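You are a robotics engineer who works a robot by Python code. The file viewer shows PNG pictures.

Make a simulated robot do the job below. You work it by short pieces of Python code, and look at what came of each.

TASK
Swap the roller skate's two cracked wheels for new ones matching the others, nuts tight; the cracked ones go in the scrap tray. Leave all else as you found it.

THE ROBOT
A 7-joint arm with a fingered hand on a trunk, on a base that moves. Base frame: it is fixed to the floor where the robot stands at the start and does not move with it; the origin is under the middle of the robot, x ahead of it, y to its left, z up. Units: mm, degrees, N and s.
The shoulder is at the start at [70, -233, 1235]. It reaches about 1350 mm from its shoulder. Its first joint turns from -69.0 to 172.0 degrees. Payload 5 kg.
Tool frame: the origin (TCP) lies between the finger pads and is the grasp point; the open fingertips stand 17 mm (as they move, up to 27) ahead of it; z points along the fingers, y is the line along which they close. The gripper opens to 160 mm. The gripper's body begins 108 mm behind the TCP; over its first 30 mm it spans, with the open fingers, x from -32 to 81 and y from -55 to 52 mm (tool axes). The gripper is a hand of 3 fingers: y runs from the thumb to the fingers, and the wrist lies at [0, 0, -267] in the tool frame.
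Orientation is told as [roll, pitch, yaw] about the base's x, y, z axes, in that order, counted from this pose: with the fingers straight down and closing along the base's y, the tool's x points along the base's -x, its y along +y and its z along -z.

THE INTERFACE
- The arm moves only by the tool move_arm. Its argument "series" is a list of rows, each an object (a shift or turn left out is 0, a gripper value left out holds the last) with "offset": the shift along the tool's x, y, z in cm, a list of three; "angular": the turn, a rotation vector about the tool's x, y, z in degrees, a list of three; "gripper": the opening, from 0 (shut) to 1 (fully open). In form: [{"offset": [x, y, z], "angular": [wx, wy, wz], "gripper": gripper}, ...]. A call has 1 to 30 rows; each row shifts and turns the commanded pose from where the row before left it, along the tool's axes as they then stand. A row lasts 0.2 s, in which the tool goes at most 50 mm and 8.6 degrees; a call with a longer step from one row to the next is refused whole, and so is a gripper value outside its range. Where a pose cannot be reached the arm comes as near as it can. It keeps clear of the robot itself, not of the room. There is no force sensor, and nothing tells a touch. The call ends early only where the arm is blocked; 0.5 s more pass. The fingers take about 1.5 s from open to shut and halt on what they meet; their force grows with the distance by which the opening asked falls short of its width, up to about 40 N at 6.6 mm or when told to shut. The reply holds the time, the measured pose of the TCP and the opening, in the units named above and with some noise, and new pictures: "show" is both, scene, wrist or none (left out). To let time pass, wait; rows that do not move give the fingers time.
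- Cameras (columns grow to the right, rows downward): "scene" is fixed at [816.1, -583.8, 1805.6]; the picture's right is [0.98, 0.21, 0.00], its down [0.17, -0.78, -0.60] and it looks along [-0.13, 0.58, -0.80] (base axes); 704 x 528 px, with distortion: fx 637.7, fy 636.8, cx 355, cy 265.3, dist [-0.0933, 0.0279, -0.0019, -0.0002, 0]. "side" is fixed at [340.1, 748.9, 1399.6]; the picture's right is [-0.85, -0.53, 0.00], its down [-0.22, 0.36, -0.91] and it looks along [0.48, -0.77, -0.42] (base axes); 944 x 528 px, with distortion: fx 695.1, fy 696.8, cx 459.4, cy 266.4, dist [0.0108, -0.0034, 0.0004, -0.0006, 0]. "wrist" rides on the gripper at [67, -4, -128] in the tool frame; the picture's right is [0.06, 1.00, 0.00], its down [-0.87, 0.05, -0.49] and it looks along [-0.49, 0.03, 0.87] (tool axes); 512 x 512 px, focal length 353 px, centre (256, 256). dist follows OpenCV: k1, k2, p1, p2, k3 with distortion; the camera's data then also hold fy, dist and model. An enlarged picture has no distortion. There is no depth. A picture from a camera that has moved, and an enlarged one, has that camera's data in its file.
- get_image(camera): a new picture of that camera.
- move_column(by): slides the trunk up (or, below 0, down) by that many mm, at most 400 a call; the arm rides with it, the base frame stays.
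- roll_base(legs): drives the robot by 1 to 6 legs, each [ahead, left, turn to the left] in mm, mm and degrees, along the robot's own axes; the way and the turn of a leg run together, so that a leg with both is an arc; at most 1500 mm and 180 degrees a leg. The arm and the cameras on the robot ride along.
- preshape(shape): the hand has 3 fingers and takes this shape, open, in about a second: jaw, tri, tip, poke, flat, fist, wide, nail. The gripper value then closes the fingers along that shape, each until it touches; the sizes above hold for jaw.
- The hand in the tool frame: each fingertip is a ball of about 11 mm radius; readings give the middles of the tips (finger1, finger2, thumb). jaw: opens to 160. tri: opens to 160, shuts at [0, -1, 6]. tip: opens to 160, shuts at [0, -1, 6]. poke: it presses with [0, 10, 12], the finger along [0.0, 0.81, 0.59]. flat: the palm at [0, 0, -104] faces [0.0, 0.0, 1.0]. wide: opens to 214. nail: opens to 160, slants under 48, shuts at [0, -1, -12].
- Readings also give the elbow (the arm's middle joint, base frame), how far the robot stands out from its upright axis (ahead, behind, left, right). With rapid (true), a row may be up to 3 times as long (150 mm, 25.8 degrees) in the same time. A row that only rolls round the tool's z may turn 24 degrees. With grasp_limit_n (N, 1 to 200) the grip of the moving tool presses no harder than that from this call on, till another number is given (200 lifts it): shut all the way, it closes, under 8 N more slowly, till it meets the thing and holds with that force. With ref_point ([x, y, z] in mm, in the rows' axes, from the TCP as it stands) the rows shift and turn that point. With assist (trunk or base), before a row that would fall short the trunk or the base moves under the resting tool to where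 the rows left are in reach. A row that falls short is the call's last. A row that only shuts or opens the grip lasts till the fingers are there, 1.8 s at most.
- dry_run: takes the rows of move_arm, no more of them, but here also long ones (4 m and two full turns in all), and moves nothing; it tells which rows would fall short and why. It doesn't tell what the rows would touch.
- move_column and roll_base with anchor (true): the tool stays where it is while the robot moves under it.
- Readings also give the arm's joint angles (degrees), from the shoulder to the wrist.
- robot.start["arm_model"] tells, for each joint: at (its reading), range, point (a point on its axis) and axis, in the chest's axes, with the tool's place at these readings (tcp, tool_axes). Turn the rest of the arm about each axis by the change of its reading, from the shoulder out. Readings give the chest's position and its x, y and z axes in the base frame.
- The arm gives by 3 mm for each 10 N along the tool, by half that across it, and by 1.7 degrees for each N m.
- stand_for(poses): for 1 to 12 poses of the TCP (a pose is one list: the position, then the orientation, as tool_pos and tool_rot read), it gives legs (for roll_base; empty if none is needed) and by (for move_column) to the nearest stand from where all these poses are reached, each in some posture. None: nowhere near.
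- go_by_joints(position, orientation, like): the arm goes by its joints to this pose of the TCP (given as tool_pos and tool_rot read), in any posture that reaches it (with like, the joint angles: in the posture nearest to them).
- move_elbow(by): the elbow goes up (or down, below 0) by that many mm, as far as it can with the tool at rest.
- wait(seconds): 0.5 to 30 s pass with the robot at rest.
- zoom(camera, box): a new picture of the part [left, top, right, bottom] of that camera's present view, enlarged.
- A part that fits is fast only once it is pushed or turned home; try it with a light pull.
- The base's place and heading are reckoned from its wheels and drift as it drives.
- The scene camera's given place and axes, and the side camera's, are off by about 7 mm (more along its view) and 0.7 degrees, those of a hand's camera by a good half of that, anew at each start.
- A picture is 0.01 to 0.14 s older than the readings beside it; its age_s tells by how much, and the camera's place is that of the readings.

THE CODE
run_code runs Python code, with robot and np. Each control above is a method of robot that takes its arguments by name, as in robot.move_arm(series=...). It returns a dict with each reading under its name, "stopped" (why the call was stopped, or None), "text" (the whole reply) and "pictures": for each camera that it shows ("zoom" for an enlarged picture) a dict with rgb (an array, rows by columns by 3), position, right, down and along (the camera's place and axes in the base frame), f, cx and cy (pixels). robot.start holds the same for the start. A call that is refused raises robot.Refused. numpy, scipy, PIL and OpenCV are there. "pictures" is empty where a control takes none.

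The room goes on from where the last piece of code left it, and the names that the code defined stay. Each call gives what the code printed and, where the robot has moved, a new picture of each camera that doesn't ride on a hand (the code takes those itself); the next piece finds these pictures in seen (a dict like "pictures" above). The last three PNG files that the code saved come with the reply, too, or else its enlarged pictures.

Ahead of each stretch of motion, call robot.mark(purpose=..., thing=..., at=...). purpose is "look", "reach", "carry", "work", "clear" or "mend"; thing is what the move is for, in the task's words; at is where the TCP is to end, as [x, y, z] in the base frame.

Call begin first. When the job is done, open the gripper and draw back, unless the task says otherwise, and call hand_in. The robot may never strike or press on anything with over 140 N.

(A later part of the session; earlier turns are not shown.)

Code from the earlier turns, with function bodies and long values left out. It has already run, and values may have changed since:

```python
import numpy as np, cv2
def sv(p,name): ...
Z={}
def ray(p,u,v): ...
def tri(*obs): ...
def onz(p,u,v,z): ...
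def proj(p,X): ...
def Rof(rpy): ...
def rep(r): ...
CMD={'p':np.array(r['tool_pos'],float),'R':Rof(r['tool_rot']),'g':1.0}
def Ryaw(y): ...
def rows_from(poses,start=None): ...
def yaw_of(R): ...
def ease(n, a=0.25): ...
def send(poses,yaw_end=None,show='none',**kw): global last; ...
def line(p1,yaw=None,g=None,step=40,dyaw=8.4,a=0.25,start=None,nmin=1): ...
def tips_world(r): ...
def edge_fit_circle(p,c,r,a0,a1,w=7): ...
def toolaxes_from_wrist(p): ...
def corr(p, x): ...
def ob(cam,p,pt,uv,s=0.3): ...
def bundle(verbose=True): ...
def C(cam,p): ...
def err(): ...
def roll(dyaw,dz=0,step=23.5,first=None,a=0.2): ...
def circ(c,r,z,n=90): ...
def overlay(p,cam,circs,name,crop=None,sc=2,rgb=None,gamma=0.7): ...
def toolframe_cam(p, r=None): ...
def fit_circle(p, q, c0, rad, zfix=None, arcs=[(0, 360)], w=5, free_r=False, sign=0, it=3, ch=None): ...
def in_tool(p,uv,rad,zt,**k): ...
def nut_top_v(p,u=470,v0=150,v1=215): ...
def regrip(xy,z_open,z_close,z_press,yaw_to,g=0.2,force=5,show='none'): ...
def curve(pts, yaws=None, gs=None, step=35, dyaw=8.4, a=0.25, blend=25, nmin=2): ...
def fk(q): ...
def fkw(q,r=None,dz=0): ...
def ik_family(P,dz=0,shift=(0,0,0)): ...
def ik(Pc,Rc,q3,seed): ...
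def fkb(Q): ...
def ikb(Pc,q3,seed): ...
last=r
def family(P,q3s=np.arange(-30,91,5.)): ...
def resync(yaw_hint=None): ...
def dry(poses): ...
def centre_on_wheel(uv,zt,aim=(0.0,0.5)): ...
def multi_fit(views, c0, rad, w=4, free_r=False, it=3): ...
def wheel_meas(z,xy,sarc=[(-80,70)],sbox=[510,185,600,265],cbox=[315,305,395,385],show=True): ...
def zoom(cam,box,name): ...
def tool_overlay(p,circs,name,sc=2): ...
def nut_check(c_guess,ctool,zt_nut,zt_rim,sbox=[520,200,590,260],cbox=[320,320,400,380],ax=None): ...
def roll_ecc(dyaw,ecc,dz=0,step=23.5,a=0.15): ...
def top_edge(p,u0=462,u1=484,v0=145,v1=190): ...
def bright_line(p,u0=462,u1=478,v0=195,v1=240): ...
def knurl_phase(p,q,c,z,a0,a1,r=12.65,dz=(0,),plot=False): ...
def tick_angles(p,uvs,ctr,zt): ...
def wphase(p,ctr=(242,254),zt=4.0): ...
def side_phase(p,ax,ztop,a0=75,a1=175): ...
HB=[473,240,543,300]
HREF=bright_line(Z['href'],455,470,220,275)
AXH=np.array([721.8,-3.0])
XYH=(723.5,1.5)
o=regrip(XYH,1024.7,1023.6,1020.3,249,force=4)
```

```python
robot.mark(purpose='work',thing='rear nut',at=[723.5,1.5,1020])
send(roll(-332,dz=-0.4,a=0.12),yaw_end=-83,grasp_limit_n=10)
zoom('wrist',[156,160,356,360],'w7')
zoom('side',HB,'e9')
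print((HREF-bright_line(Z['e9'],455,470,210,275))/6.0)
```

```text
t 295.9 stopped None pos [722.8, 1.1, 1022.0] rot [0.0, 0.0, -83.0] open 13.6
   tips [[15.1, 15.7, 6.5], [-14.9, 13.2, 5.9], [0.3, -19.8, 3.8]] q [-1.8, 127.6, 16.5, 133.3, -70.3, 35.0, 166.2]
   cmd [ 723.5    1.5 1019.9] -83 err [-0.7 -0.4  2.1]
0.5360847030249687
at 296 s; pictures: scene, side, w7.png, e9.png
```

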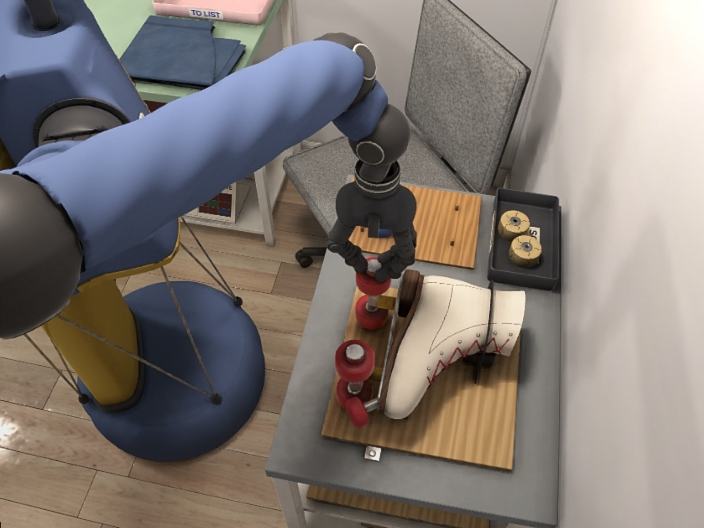

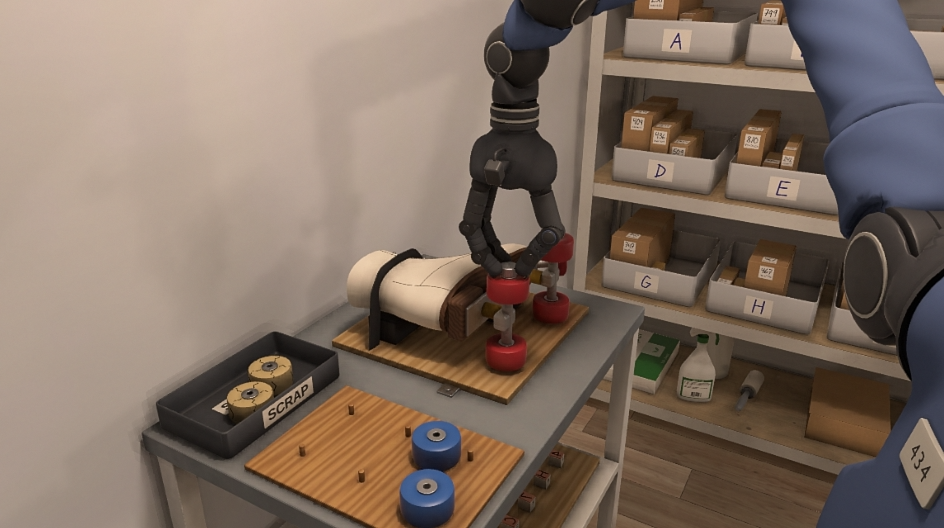

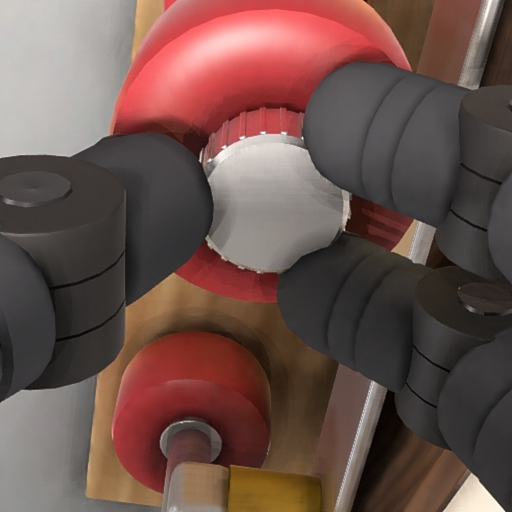

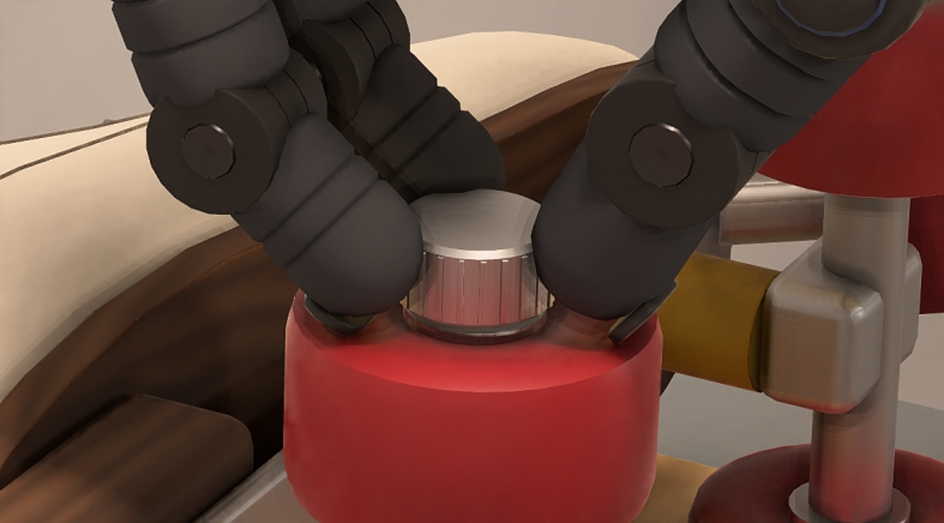

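```python
robot.mark(purpose='reach',thing='rear nut',at=[723.6,1.6,1020])
XYH=(723.6,1.6)
o=regrip(XYH,1024.5,1023.4,1020.0,105,force=4)
zoom('wrist',[156,160,356,360],'w8')
zoom('side',HB,'e10')
print((HREF-bright_line(Z['e10'],455,470,210,275))/6.0)
print(side_phase(Z['href'],AXH,1018.1,90,150),side_phase(Z['e9'],AXH,1018.6,90,150),side_phase(Z['e10'],AXH,1018.6,90,150))
```

```text
t 301.5 stopped None pos [725.0, 2.6, 1021.8] rot [0.0, 0.1, 105.2] open 15.0
   tips [[15.0, 14.1, 6.8], [-14.9, 13.2, 5.9], [-0.1, -23.6, 4.6]] q [0.0, 132.9, 10.9, 133.4, -63.3, 35.8, -21.3]
   cmd [ 723.6    1.6 1020. ] 105 err [1.4 1.  1.8]
0.513302893009263
(np.float64(5.380132706688179), np.float64(1.5730671642241318)) (np.float64(7.235982763768866), np.float64(1.6605340138604268)) (np.float64(9.911820261645051), np.float64(1.0558332762826639))
at 301 s; pictures: scene, side, w8.png, e10.png
```

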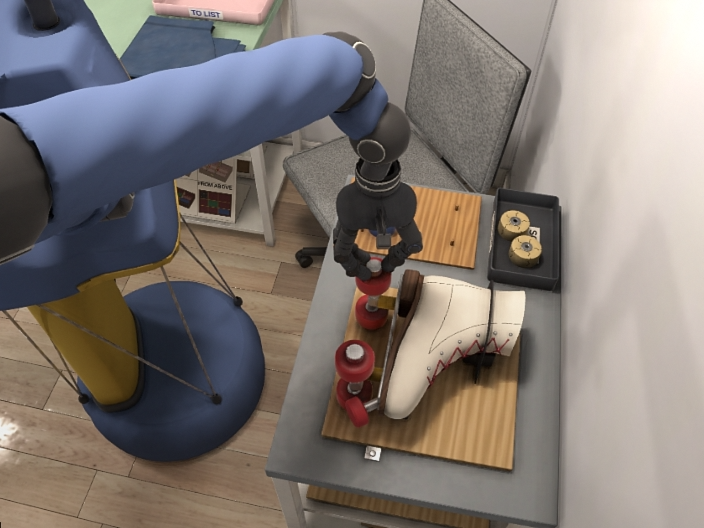

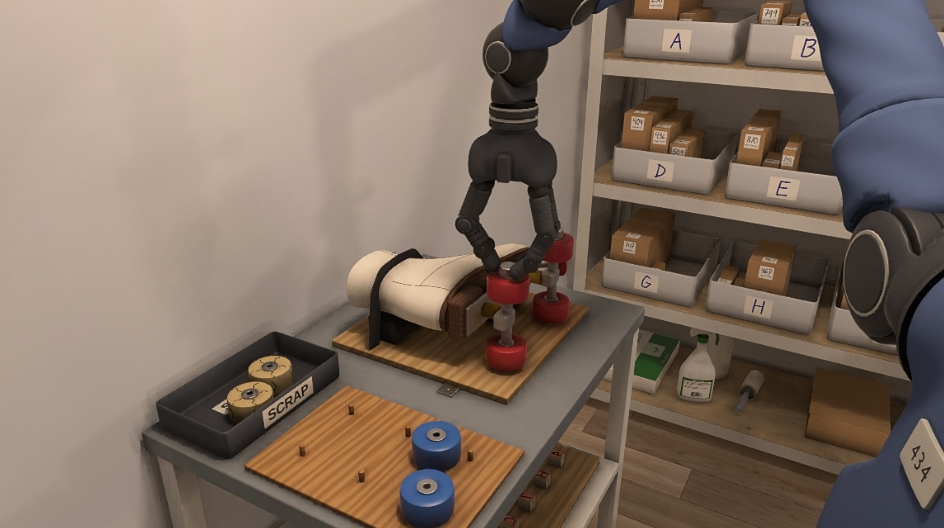

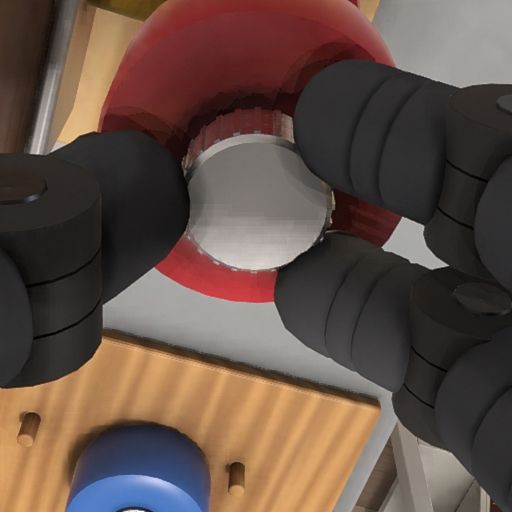

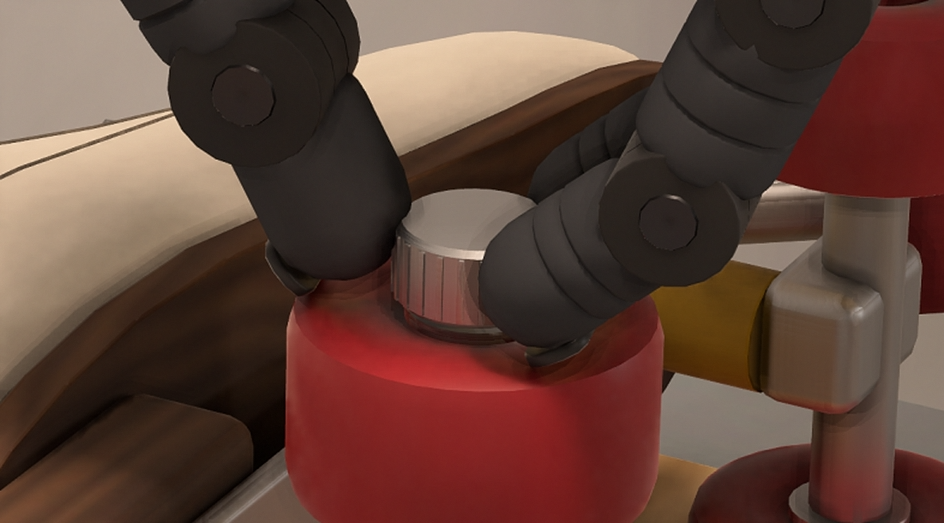

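```python
robot.mark(purpose='work',thing='rear nut',at=[723.6,1.6,1019])
send(roll(-112,dz=-0.5,a=0.2),yaw_end=CMD['yaw']-112,grasp_limit_n=12)
zoom('side',HB,'e11');zoom('wrist',[156,160,356,360],'w9')
send([(CMD['p']+[0,0,-1.0],CMD['R'],0.0)],grasp_limit_n=200)
send(roll(-44,step=14,a=0.2),yaw_end=CMD['yaw']-44)
zoom('wrist',[156,160,356,360],'w10')
zoom('side',HB,'e12')
print((HREF-bright_line(Z['e12'],455,470,210,275))/6.0)
print(side_phase(Z['href'],AXH,1018.1,90,150),side_phase(Z['e12'],AXH,1018.1,90,150))
```

```text
t 303.2 stopped None pos [724.9, 1.8, 1021.4] rot [0.0, -0.3, -6.7] open 15.3
   tips [[14.9, 12.6, 6.4], [-14.7, 12.9, 5.6], [0.0, -21.7, 4.0]] q [-1.0, 129.8, 14.2, 133.4, -67.4, 35.1, 90.3]
   cmd [ 723.6    1.6 1019.5] -7 err [1.3 0.2 1.9]
t 303.8 stopped None pos [725.5, 2.7, 1021.3] rot [0.0, -0.2, -6.8] open 14.9
   tips [[15.4, 12.5, 5.1], [-15.1, 12.2, 5.2], [0.5, -19.7, 2.4]] q [-0.9, 129.7, 14.1, 133.5, -67.4, 35.0, 90.3]
   cmd [ 723.6    1.6 1018.5] -7 err [1.9 1.1 2.8]
t 305.0 stopped None pos [725.3, 3.0, 1021.3] rot [0.0, -0.1, -50.8] open 14.9
   tips [[15.4, 12.5, 5.1], [-14.8, 12.5, 5.1], [0.5, -19.7, 2.4]] q [-1.4, 128.6, 15.3, 133.4, -68.8, 35.0, 134.1]
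   cmd [ 723.6    1.6 1018.5] -51 err [1.7 1.4 2.8]
3.8722188771053396
(np.float64(5.380132706688179), np.float64(1.5730671642241318)) (np.float64(11.237750698052329), np.float64(1.5725231296854298))
at 305 s; pictures: scene, side, w9.png, w10.png, e12.png
```

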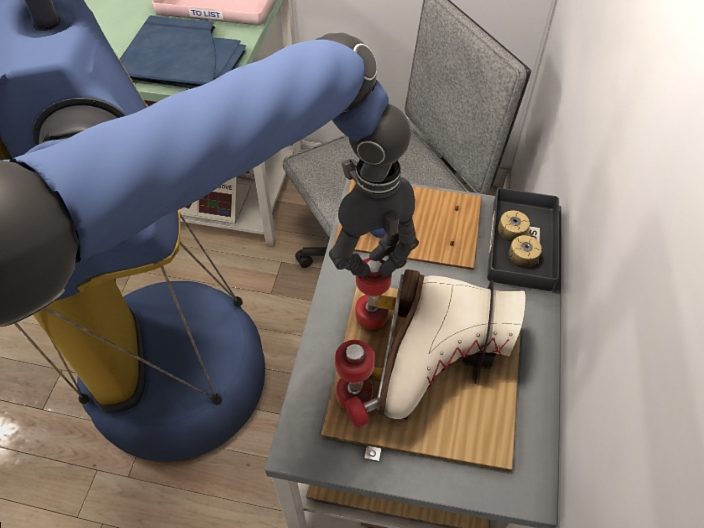

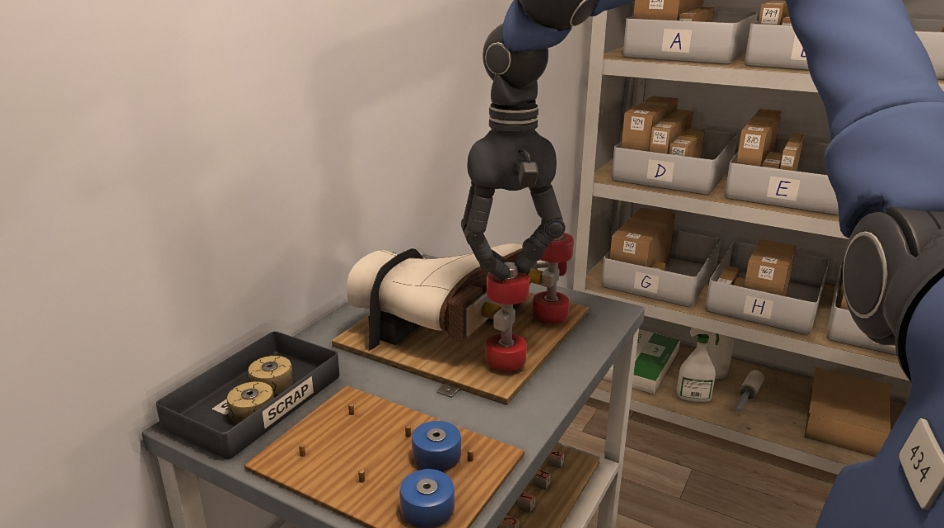

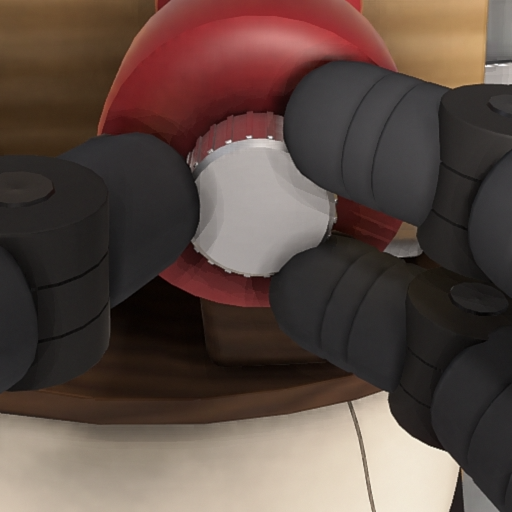

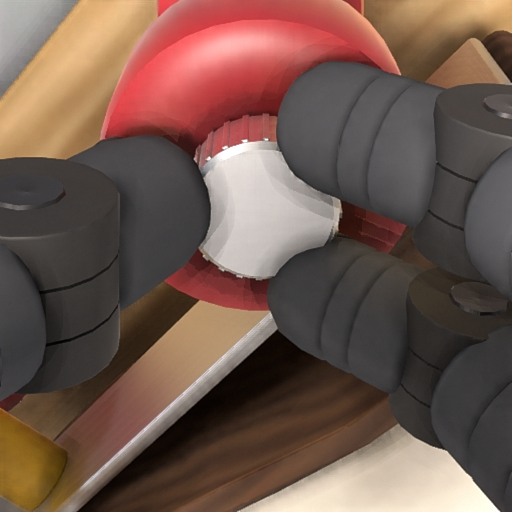

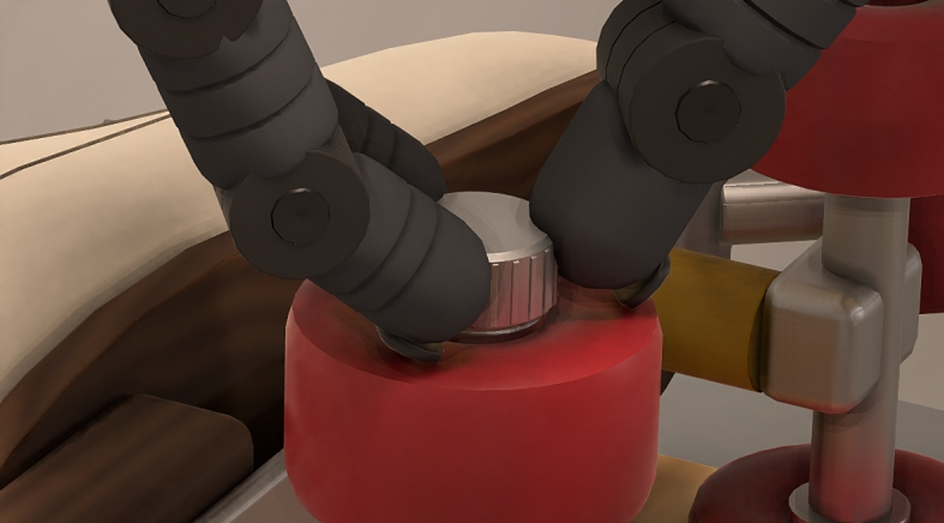

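```python
for nm in ['href','e12']:
    print(nm,side_phase(Z[nm],AXH,1018.1,132,180), bright_line(Z[nm],495,510,235,275))
from PIL import Image
a=Z['href']['rgb'][160:370,370:590];b=Z['e12']['rgb'][160:370,370:590]
Image.fromarray(np.hstack([a,b])).resize((1320,630),Image.LANCZOS).save('cmp.png')
```

```text
href (np.float64(5.0640923588574), np.float64(6.263198322987695)) 252.21536697727512
e12 (np.float64(14.644271551095809), np.float64(4.921257470264115)) 251.9733700747553
at 305 s; pictures: cmp.png
```

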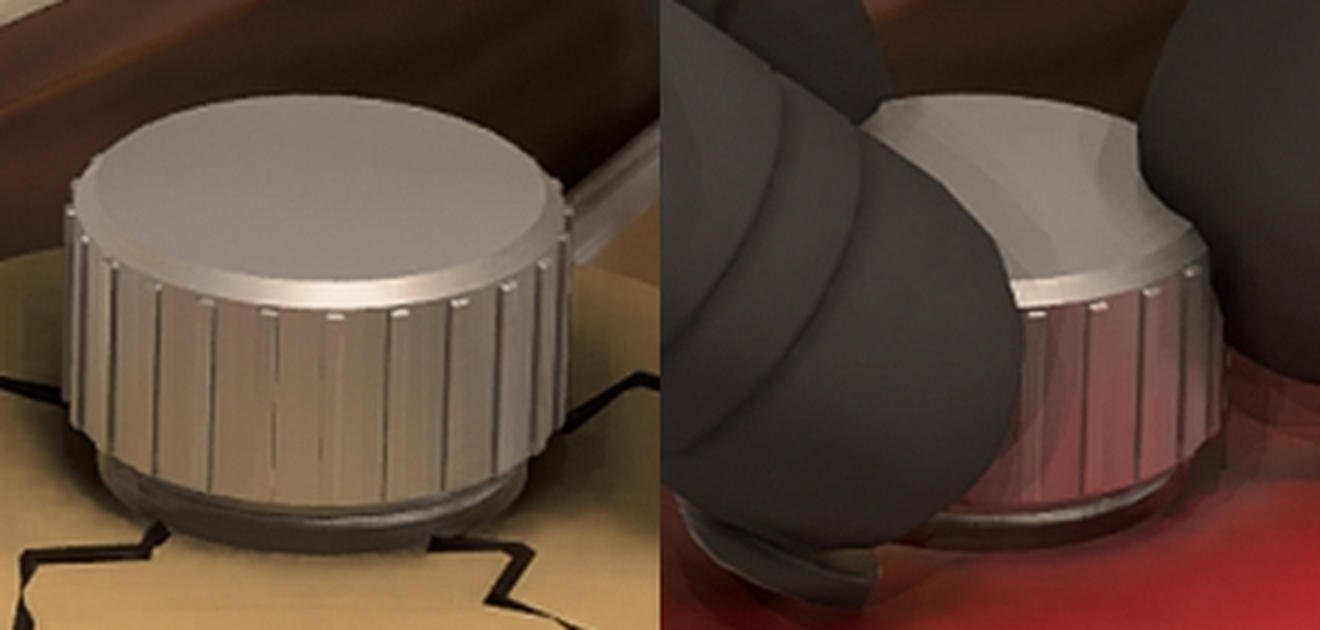

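```python
send(roll(-16,step=8,a=0.2),yaw_end=CMD['yaw']-16)
zoom('wrist',[156,160,356,360],'w11')
zoom('side',HB,'e13')
for nm in ['href','e12','e13']:
    print(nm,side_phase(Z[nm],AXH,1018.1,132,180), bright_line(Z[nm],495,510,235,275))
a=Z['href']['rgb'][160:370,370:590];b=Z['e13']['rgb'][160:370,370:590]
Image.fromarray(np.hstack([a,b])).resize((1320,630),Image.LANCZOS).save('cmp.png')
```

```text
t 305.9 stopped None pos [724.4, 2.3, 1022.7] rot [0.1, 0.0, -66.7] open 15.0
   tips [[14.9, 9.6, 4.9], [-14.6, 13.8, 5.6], [0.5, -19.7, 2.4]] q [-1.6, 128.2, 15.7, 133.3, -69.2, 35.1, 149.9]
   cmd [ 723.6    1.6 1018.5] -67 err [0.8 0.7 4.2]
href (np.float64(5.0640923588574), np.float64(6.263198322987695)) 252.21536697727512
e12 (np.float64(14.644271551095809), np.float64(4.921257470264115)) 251.9733700747553
e13 (np.float64(6.600526182188344), np.float64(2.349756209849918)) 252.09960573944284
at 306 s; pictures: scene, side, w11.png, e13.png, cmp.png
```

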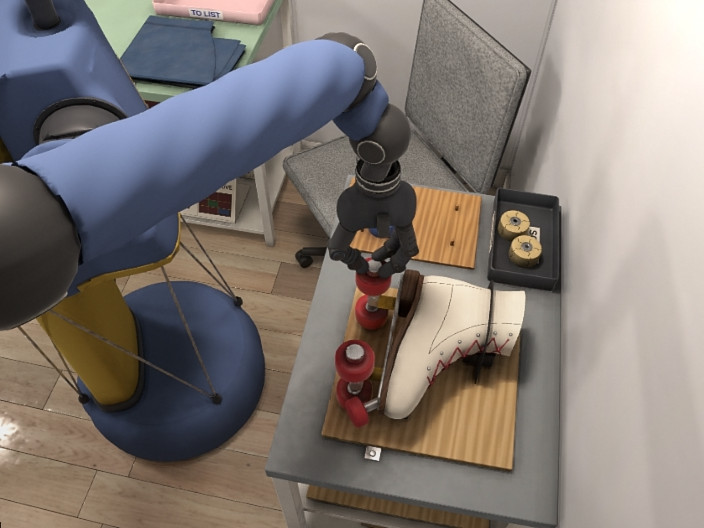

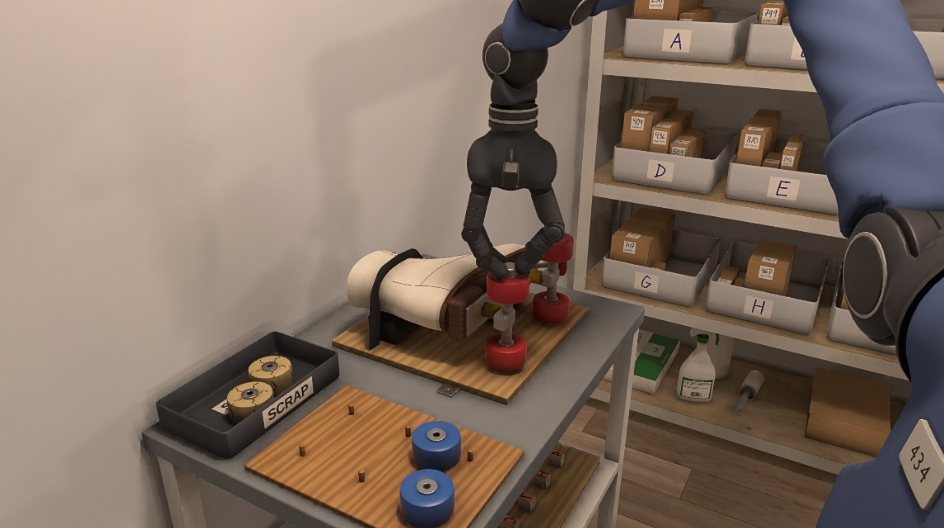

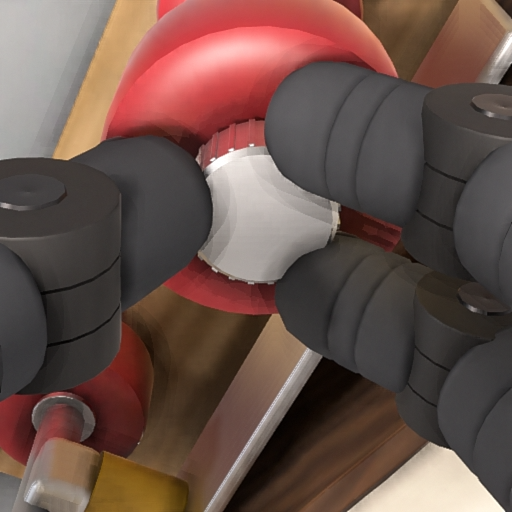

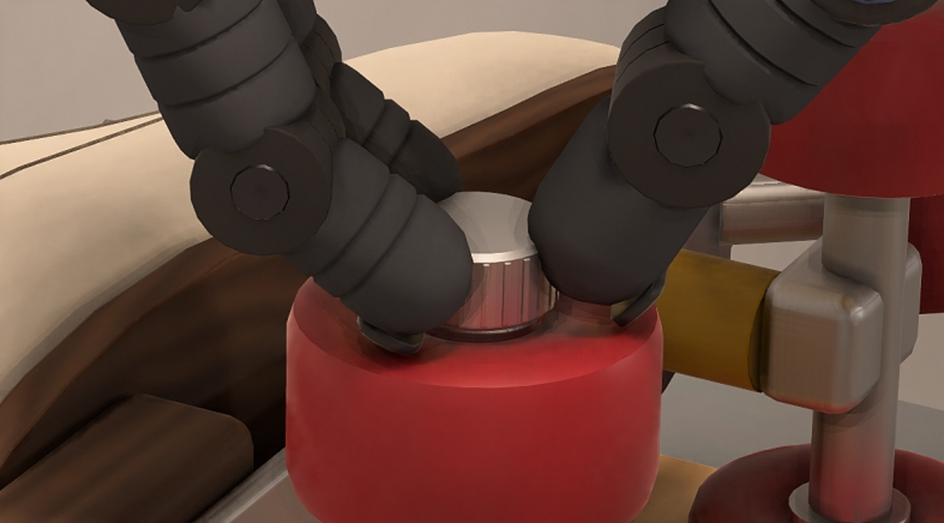

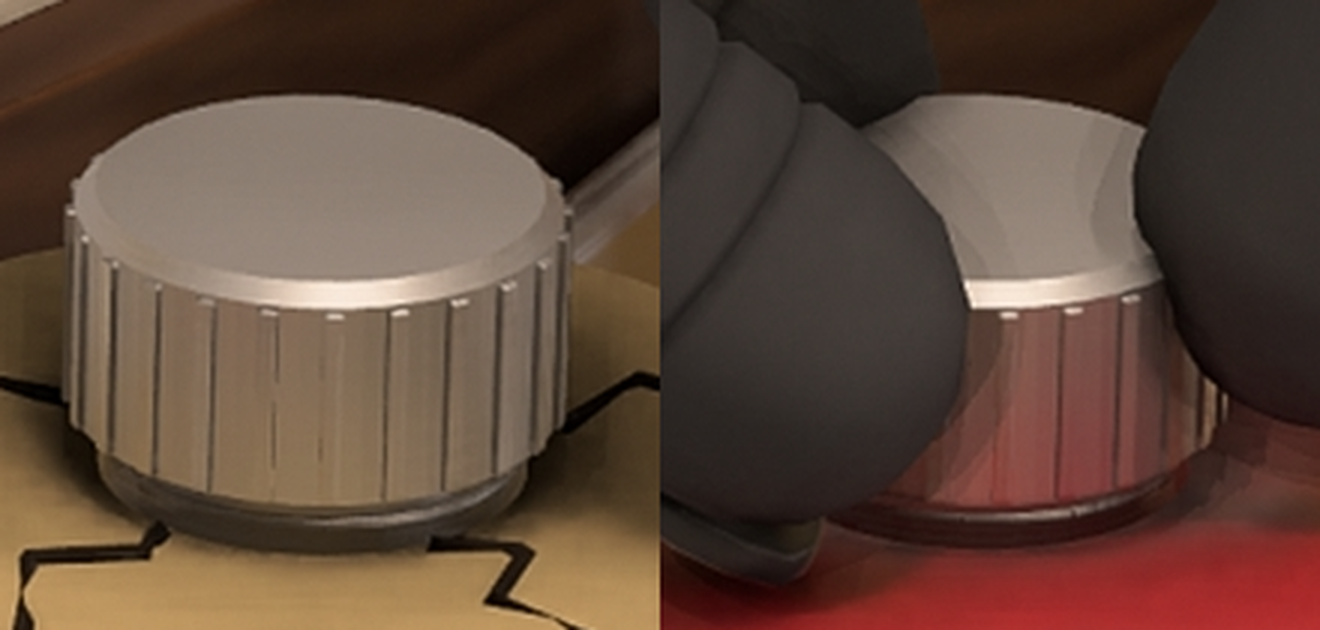

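```python
send(roll(-12,dz=-1.0,step=6,a=0.2),yaw_end=CMD['yaw']-12)
zoom('wrist',[156,160,356,360],'w12')
zoom('side',HB,'e14')
for nm in ['href','e13','e14']:
    print(nm,side_phase(Z[nm],AXH,1018.1,115,165), bright_line(Z[nm],480,495,235,275))
a=Z['href']['rgb'][160:370,370:590];b=Z['e14']['rgb'][160:370,370:590]
Image.fromarray(np.hstack([a,b])).resize((1320,630),Image.LANCZOS).save('cmp.png')
```

```text
t 306.5 stopped None pos [724.5, 2.4, 1022.5] rot [0.4, -0.3, -78.1] open 15.0
   tips [[14.8, 8.9, 5.3], [-14.6, 13.8, 5.6], [0.5, -19.7, 2.4]] q [-1.7, 128.1, 16.0, 133.5, -69.6, 34.6, 161.6]
   cmd [ 723.6    1.6 1017.5] -79 err [0.9 0.8 5. ]
href (np.float64(4.949769441105595), np.float64(3.6586634600584453)) 253.28964879128856
e13 (np.float64(8.361585713386582), np.float64(3.238743129402012)) 253.10865626783195
e14 (np.float64(3.263479773804948), np.float64(2.8793803863044816)) 253.22804553403898
at 307 s; pictures: scene, side, w12.png, e14.png, cmp.png
```

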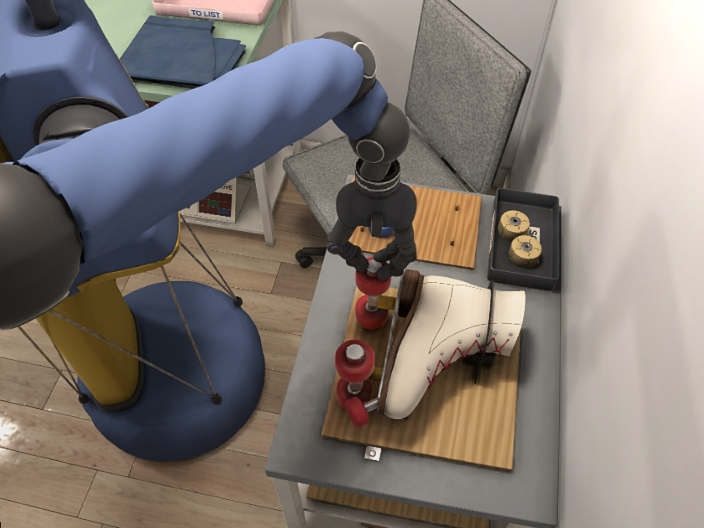

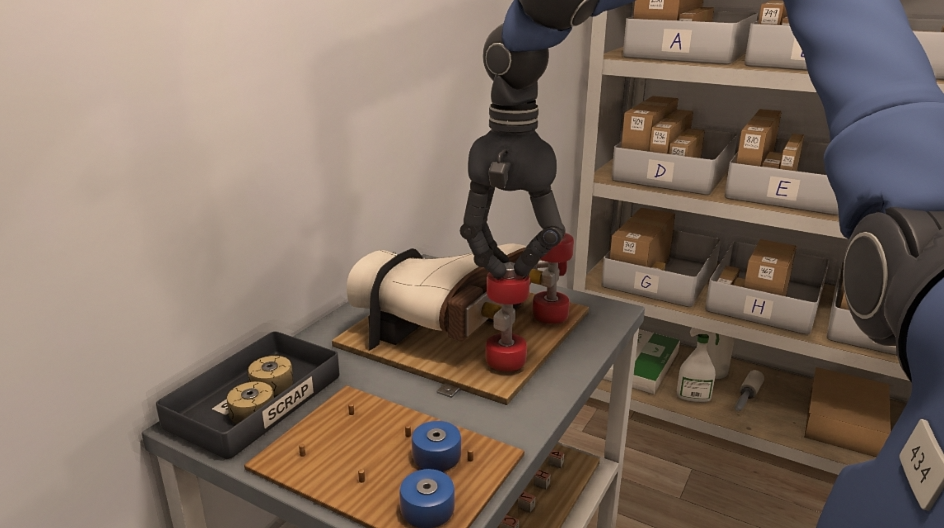

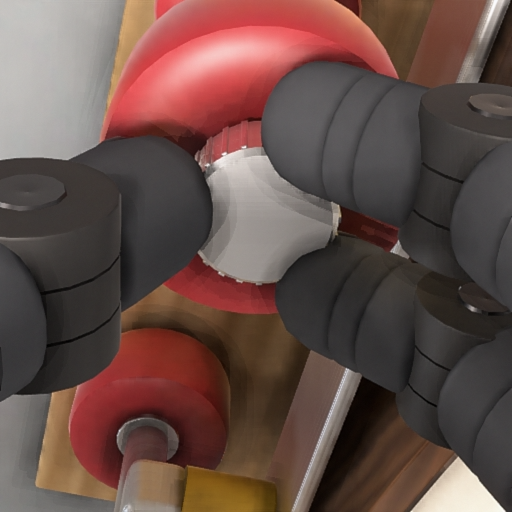

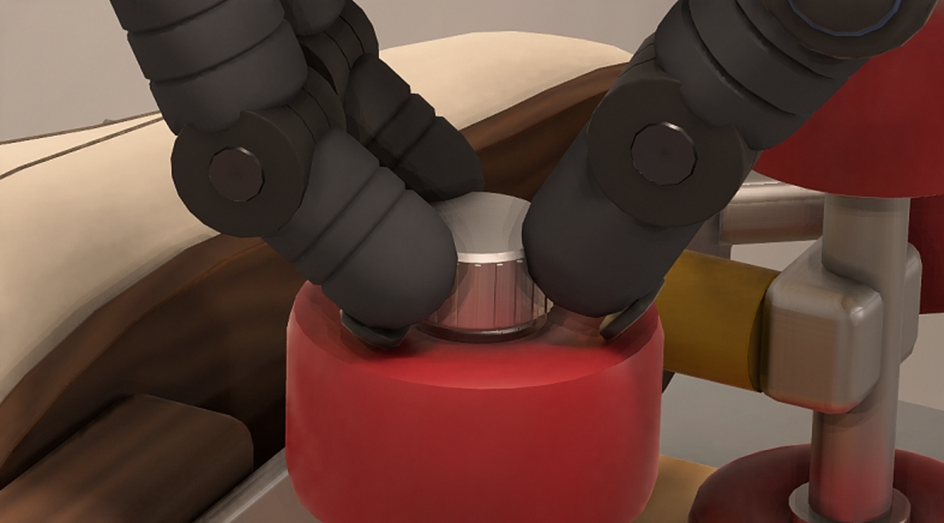

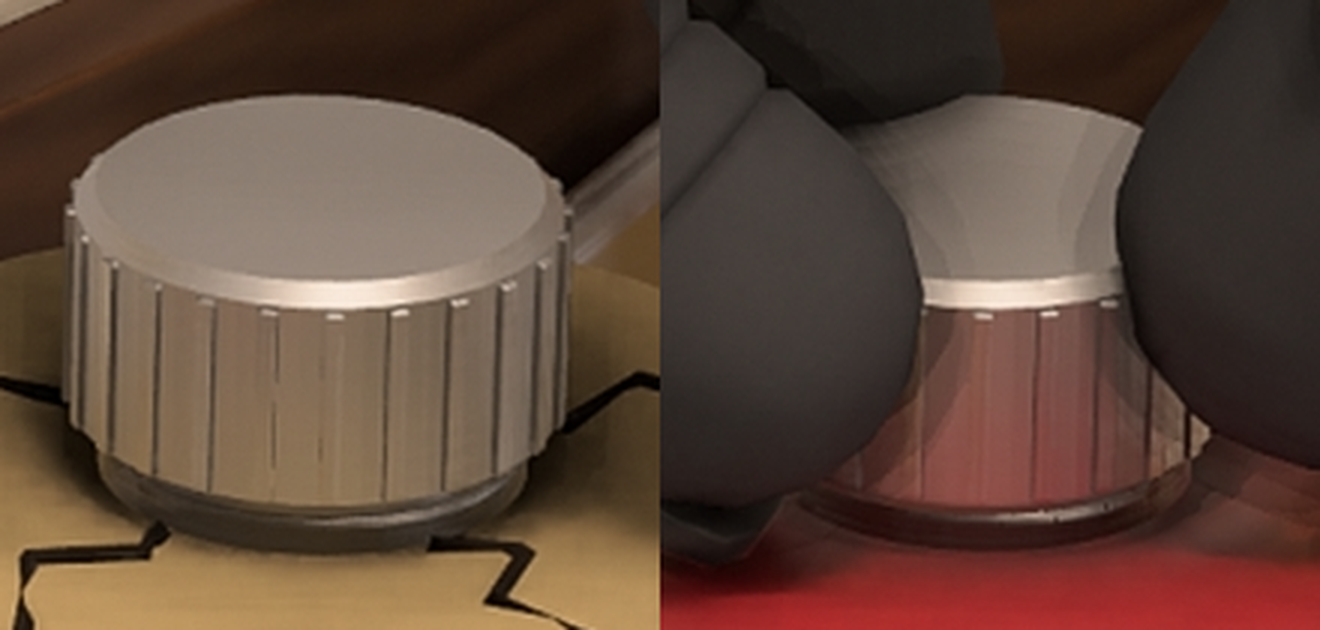

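```python
send(roll(-5,dz=0,step=6,a=0.2),yaw_end=CMD['yaw']-5)
zoom('wrist',[156,160,356,360],'w13')
zoom('side',HB,'e15')
for nm in ['href','e14','e15']:
    print(nm,side_phase(Z[nm],AXH,1018.1,110,160), bright_line(Z[nm],470,490,235,275))
a=Z['e14']['rgb'][160:370,370:590];b=Z['e15']['rgb'][160:370,370:590]
Image.fromarray(np.hstack([a,b])).resize((1320,630),Image.LANCZOS).save('cmp.png')
```

```text
t 307.1 stopped None pos [724.2, 3.7, 1022.6] rot [0.3, -0.1, -83.4] open 14.9
   tips [[14.6, 8.2, 4.2], [-14.6, 13.8, 5.6], [0.5, -19.7, 2.4]] q [-1.9, 128.1, 16.3, 133.5, -69.6, 34.7, 167.0]
   cmd [ 723.6    1.6 1017.5] -84 err [0.6 2.1 5.1]
href (np.float64(4.793404358641387), np.float64(3.158514557832981)) 253.3262471342731
e14 (np.float64(3.243218224099156), np.float64(2.7512611927822843)) 253.25464878637936
e15 (np.float64(1.8634372424391747), np.float64(2.924592952505729)) 253.26513246549817
at 307 s; pictures: scene, side, w13.png, e15.png, cmp.png
```

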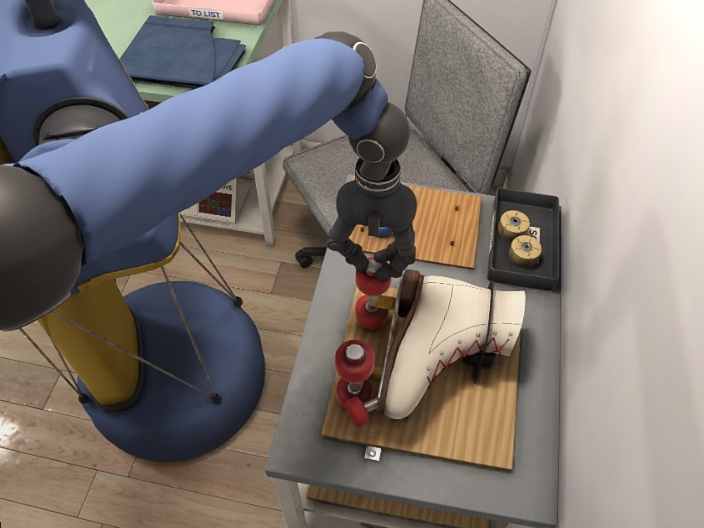

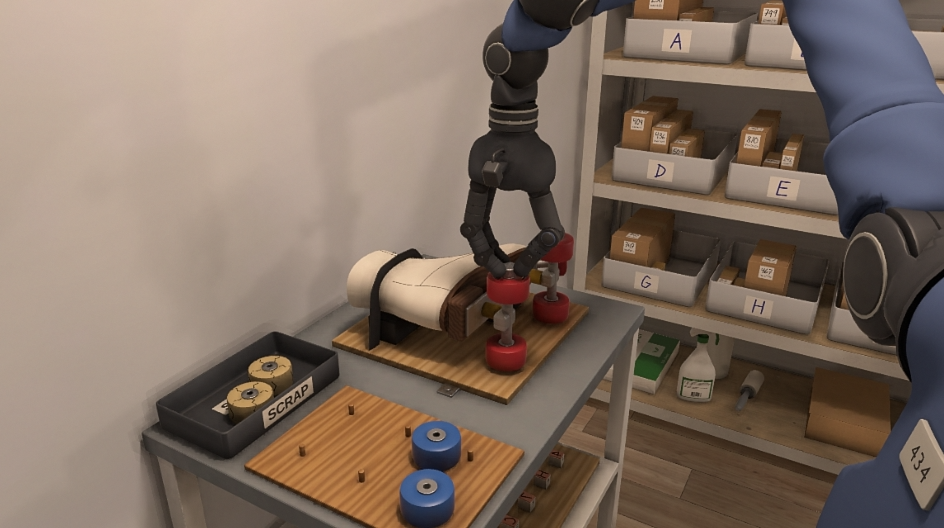

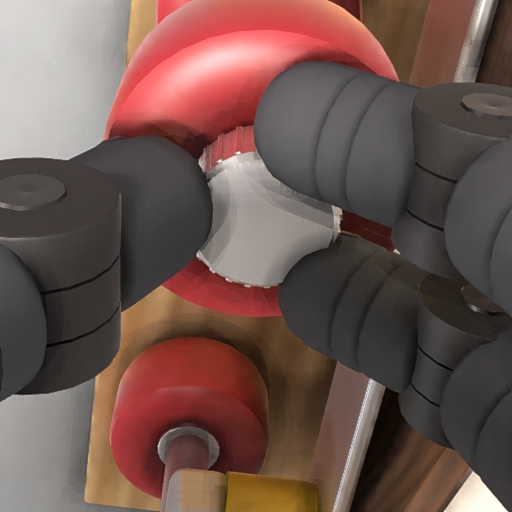

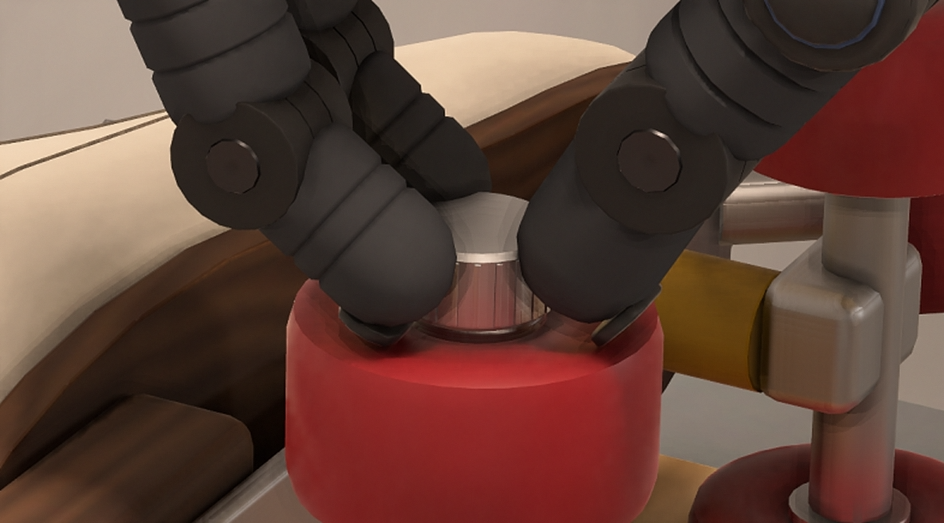

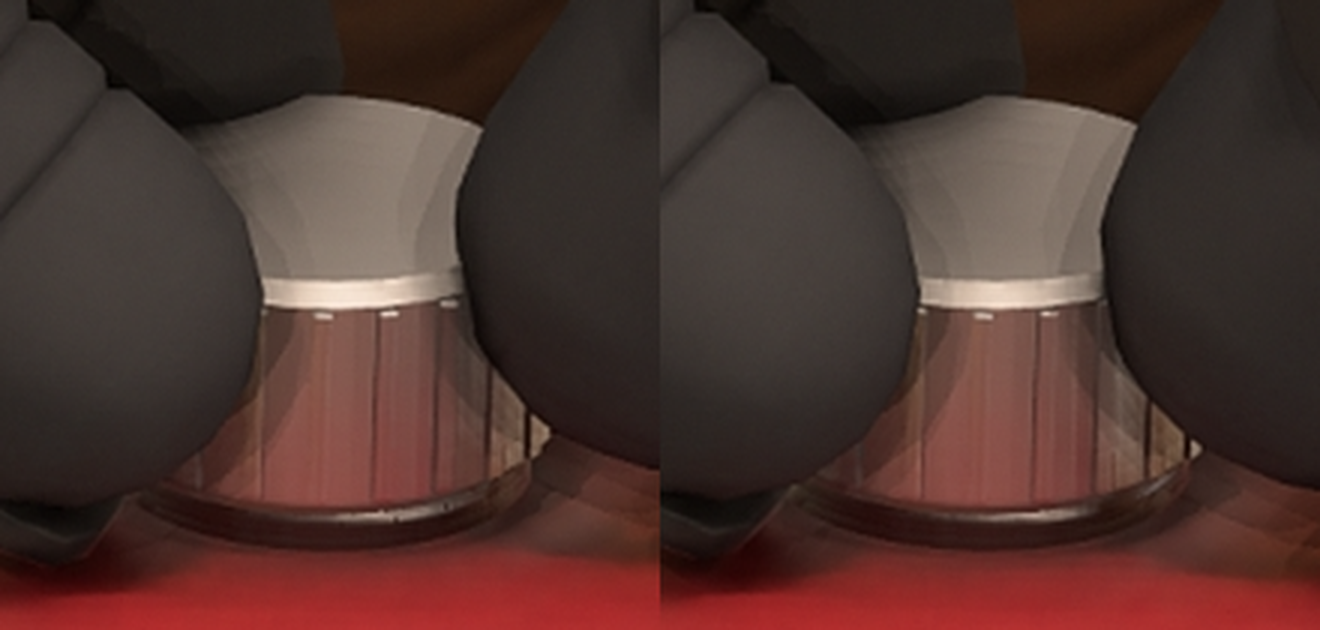

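```python
robot.mark(purpose='clear',thing='rear nut',at=[690,0,1170])
x,y=723.8,2.0
P=[(np.array([x,y,1021.5]),CMD['R'],0.22),(np.array([x,y,1026]),CMD['R'],0.22),(np.array([x,y,1038]),CMD['R'],0.25)]
P+=line([690,0,1170],yaw=-60,g=1.0,step=35,start=(np.array([x,y,1038]),CMD['yaw'],0.25))
dry(P)
```

```text
every row is in reach
fingertips at the last pose, as now bent (base frame): [[689.0, 17.0, 1167.0], [709.0, -6.0, 1165.0], [672.0, -10.0, 1168.0]]
at 307 s; pictures: scene, side
```

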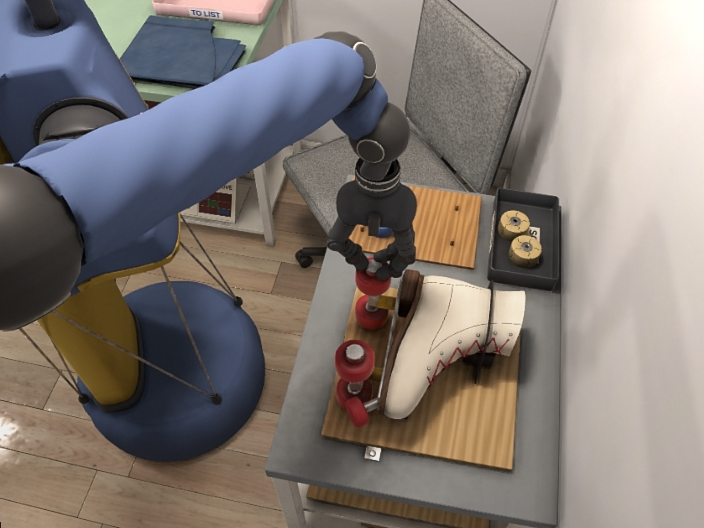

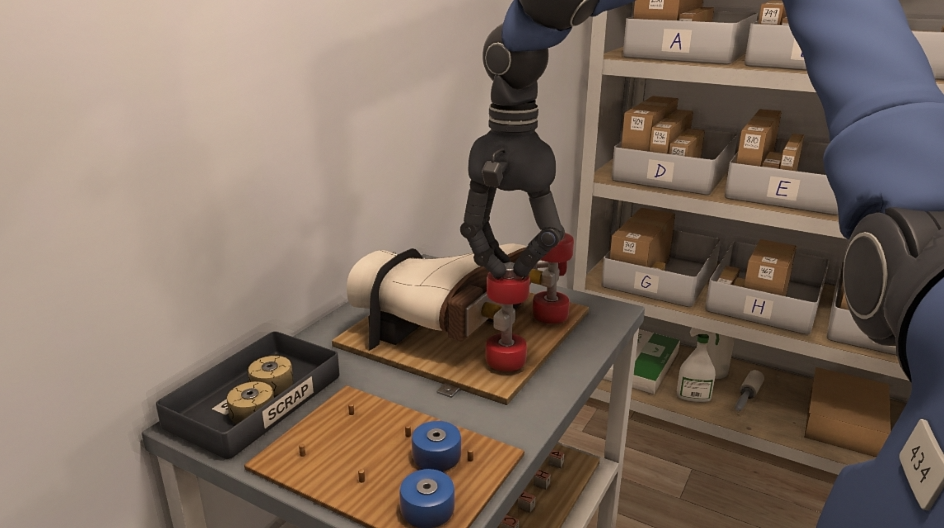

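```python
P0=[(np.array([x,y,1021.5]),CMD['R'],0.22),(np.array([x,y,1026]),CMD['R'],0.22),(np.array([x,y,1038]),CMD['R'],0.25)]
Pn=P0+line([x,y,1170],g=1.0,step=35,start=(np.array([x,y,1038]),CMD['yaw'],0.25))
r=robot.dry_run(series=rows_from(Pn))
print(r['text'])
if 'every row is in reach' in r['text']:
    robot.mark(purpose='clear',thing='rear nut',at=[x,y,1170]); send(Pn,show='wrist')
else:
    send(P,yaw_end=-60,show='wrist')
sv(last['pictures']['wrist'],'wf.png')
zoom('side',HB,'e16')
for nm in ['href','e16']:
    print(nm,side_phase(Z[nm],AXH,1018.1,90,160), bright_line(Z[nm],455,490,235,275))
zoom('side',[440,215,640,385],'fin')
```

```text
every row is in reach
fingertips at the last pose, as now bent (base frame): [[730.0, 18.0, 1167.0], [739.0, -12.0, 1165.0], [704.0, 0.0, 1168.0]]
t 309.7 stopped None pos [723.7, 2.0, 1169.7] rot [0.1, 0.0, -84.1] open 159.6
   tips [[15.2, 89.9, 7.0], [-15.3, 91.4, 6.0], [0.5, -92.3, 4.7]] q [5.4, 137.5, 17.7, 123.5, -75.5, 50.4, 157.3]
   cmd [ 723.8    2.  1170. ] -84 err [-0.1  0.  -0.3]
href (np.float64(5.102765635519144), np.float64(2.1080083845185285)) 253.10772086888576
e16 (np.float64(1.9922658231598342), np.float64(2.002409778484806)) 253.0464057652356
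at 310 s; pictures: scene, side, wf.png, e16.png, fin.png
```

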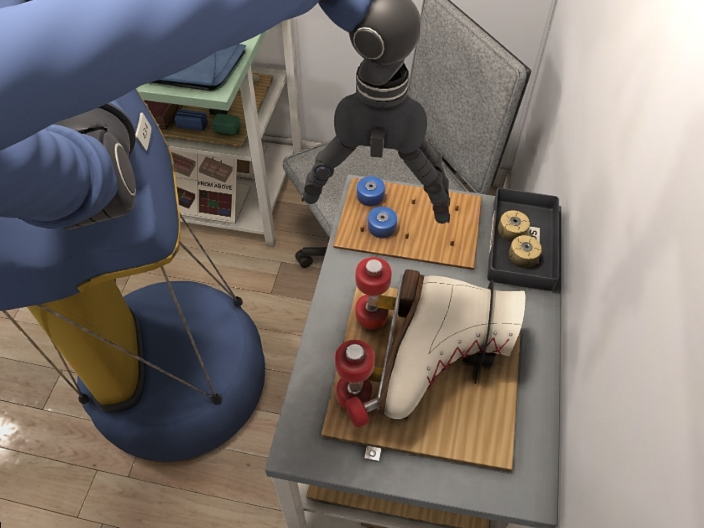

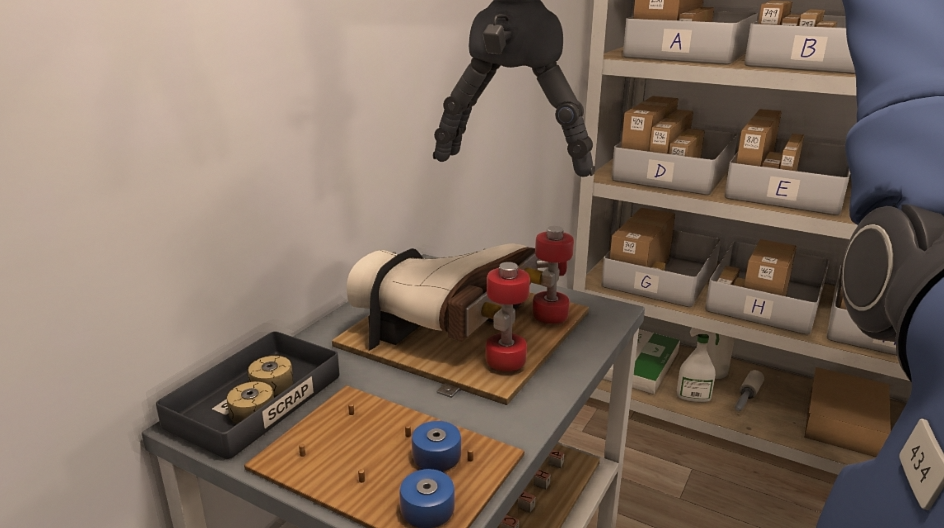

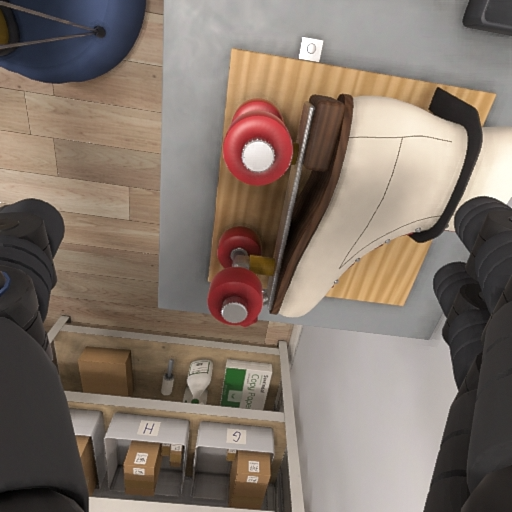

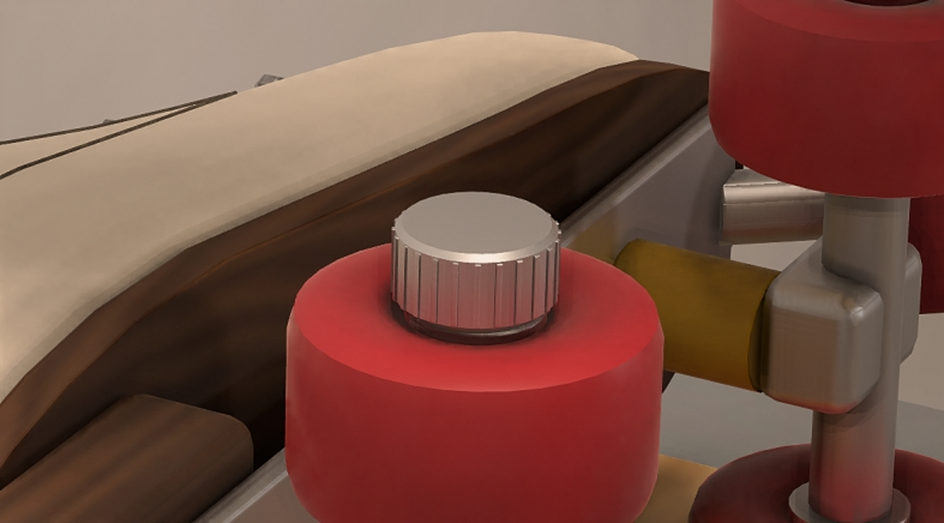

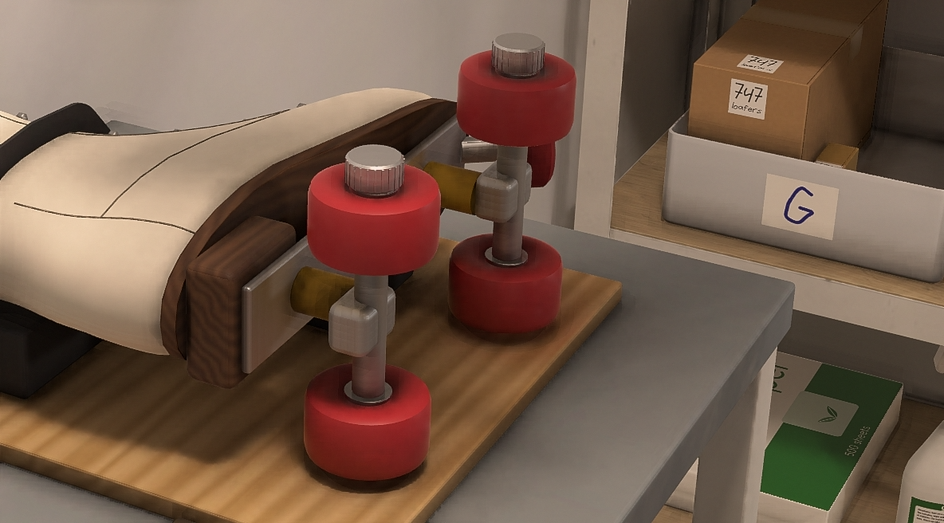

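```python
print(list(Z.keys()))
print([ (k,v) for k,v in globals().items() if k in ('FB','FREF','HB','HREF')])
s0=robot.start['pictures']
n=robot.get_image(camera='scene')['pictures']['scene']
a=s0['scene']['rgb'][150:500,250:600];b=n['rgb'][150:500,250:600]
Image.fromarray(np.hstack([a,b])).resize((1400,700),Image.LANCZOS).save('cmp_scene.png')
zoom('side',[150,320,350,460],'tray')
```

```text
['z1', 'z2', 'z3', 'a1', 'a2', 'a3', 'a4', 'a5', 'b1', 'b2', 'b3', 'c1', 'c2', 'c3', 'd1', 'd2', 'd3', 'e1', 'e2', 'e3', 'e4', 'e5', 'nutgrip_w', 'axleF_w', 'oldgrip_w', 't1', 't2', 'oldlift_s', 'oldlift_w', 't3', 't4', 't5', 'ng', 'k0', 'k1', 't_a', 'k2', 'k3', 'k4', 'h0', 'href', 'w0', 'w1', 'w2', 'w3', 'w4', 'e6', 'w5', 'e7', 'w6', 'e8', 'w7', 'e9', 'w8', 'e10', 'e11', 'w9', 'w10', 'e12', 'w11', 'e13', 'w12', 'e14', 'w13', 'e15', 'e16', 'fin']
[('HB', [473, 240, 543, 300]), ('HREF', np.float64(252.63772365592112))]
at 310 s; pictures: cmp_scene.png, tray.png
```

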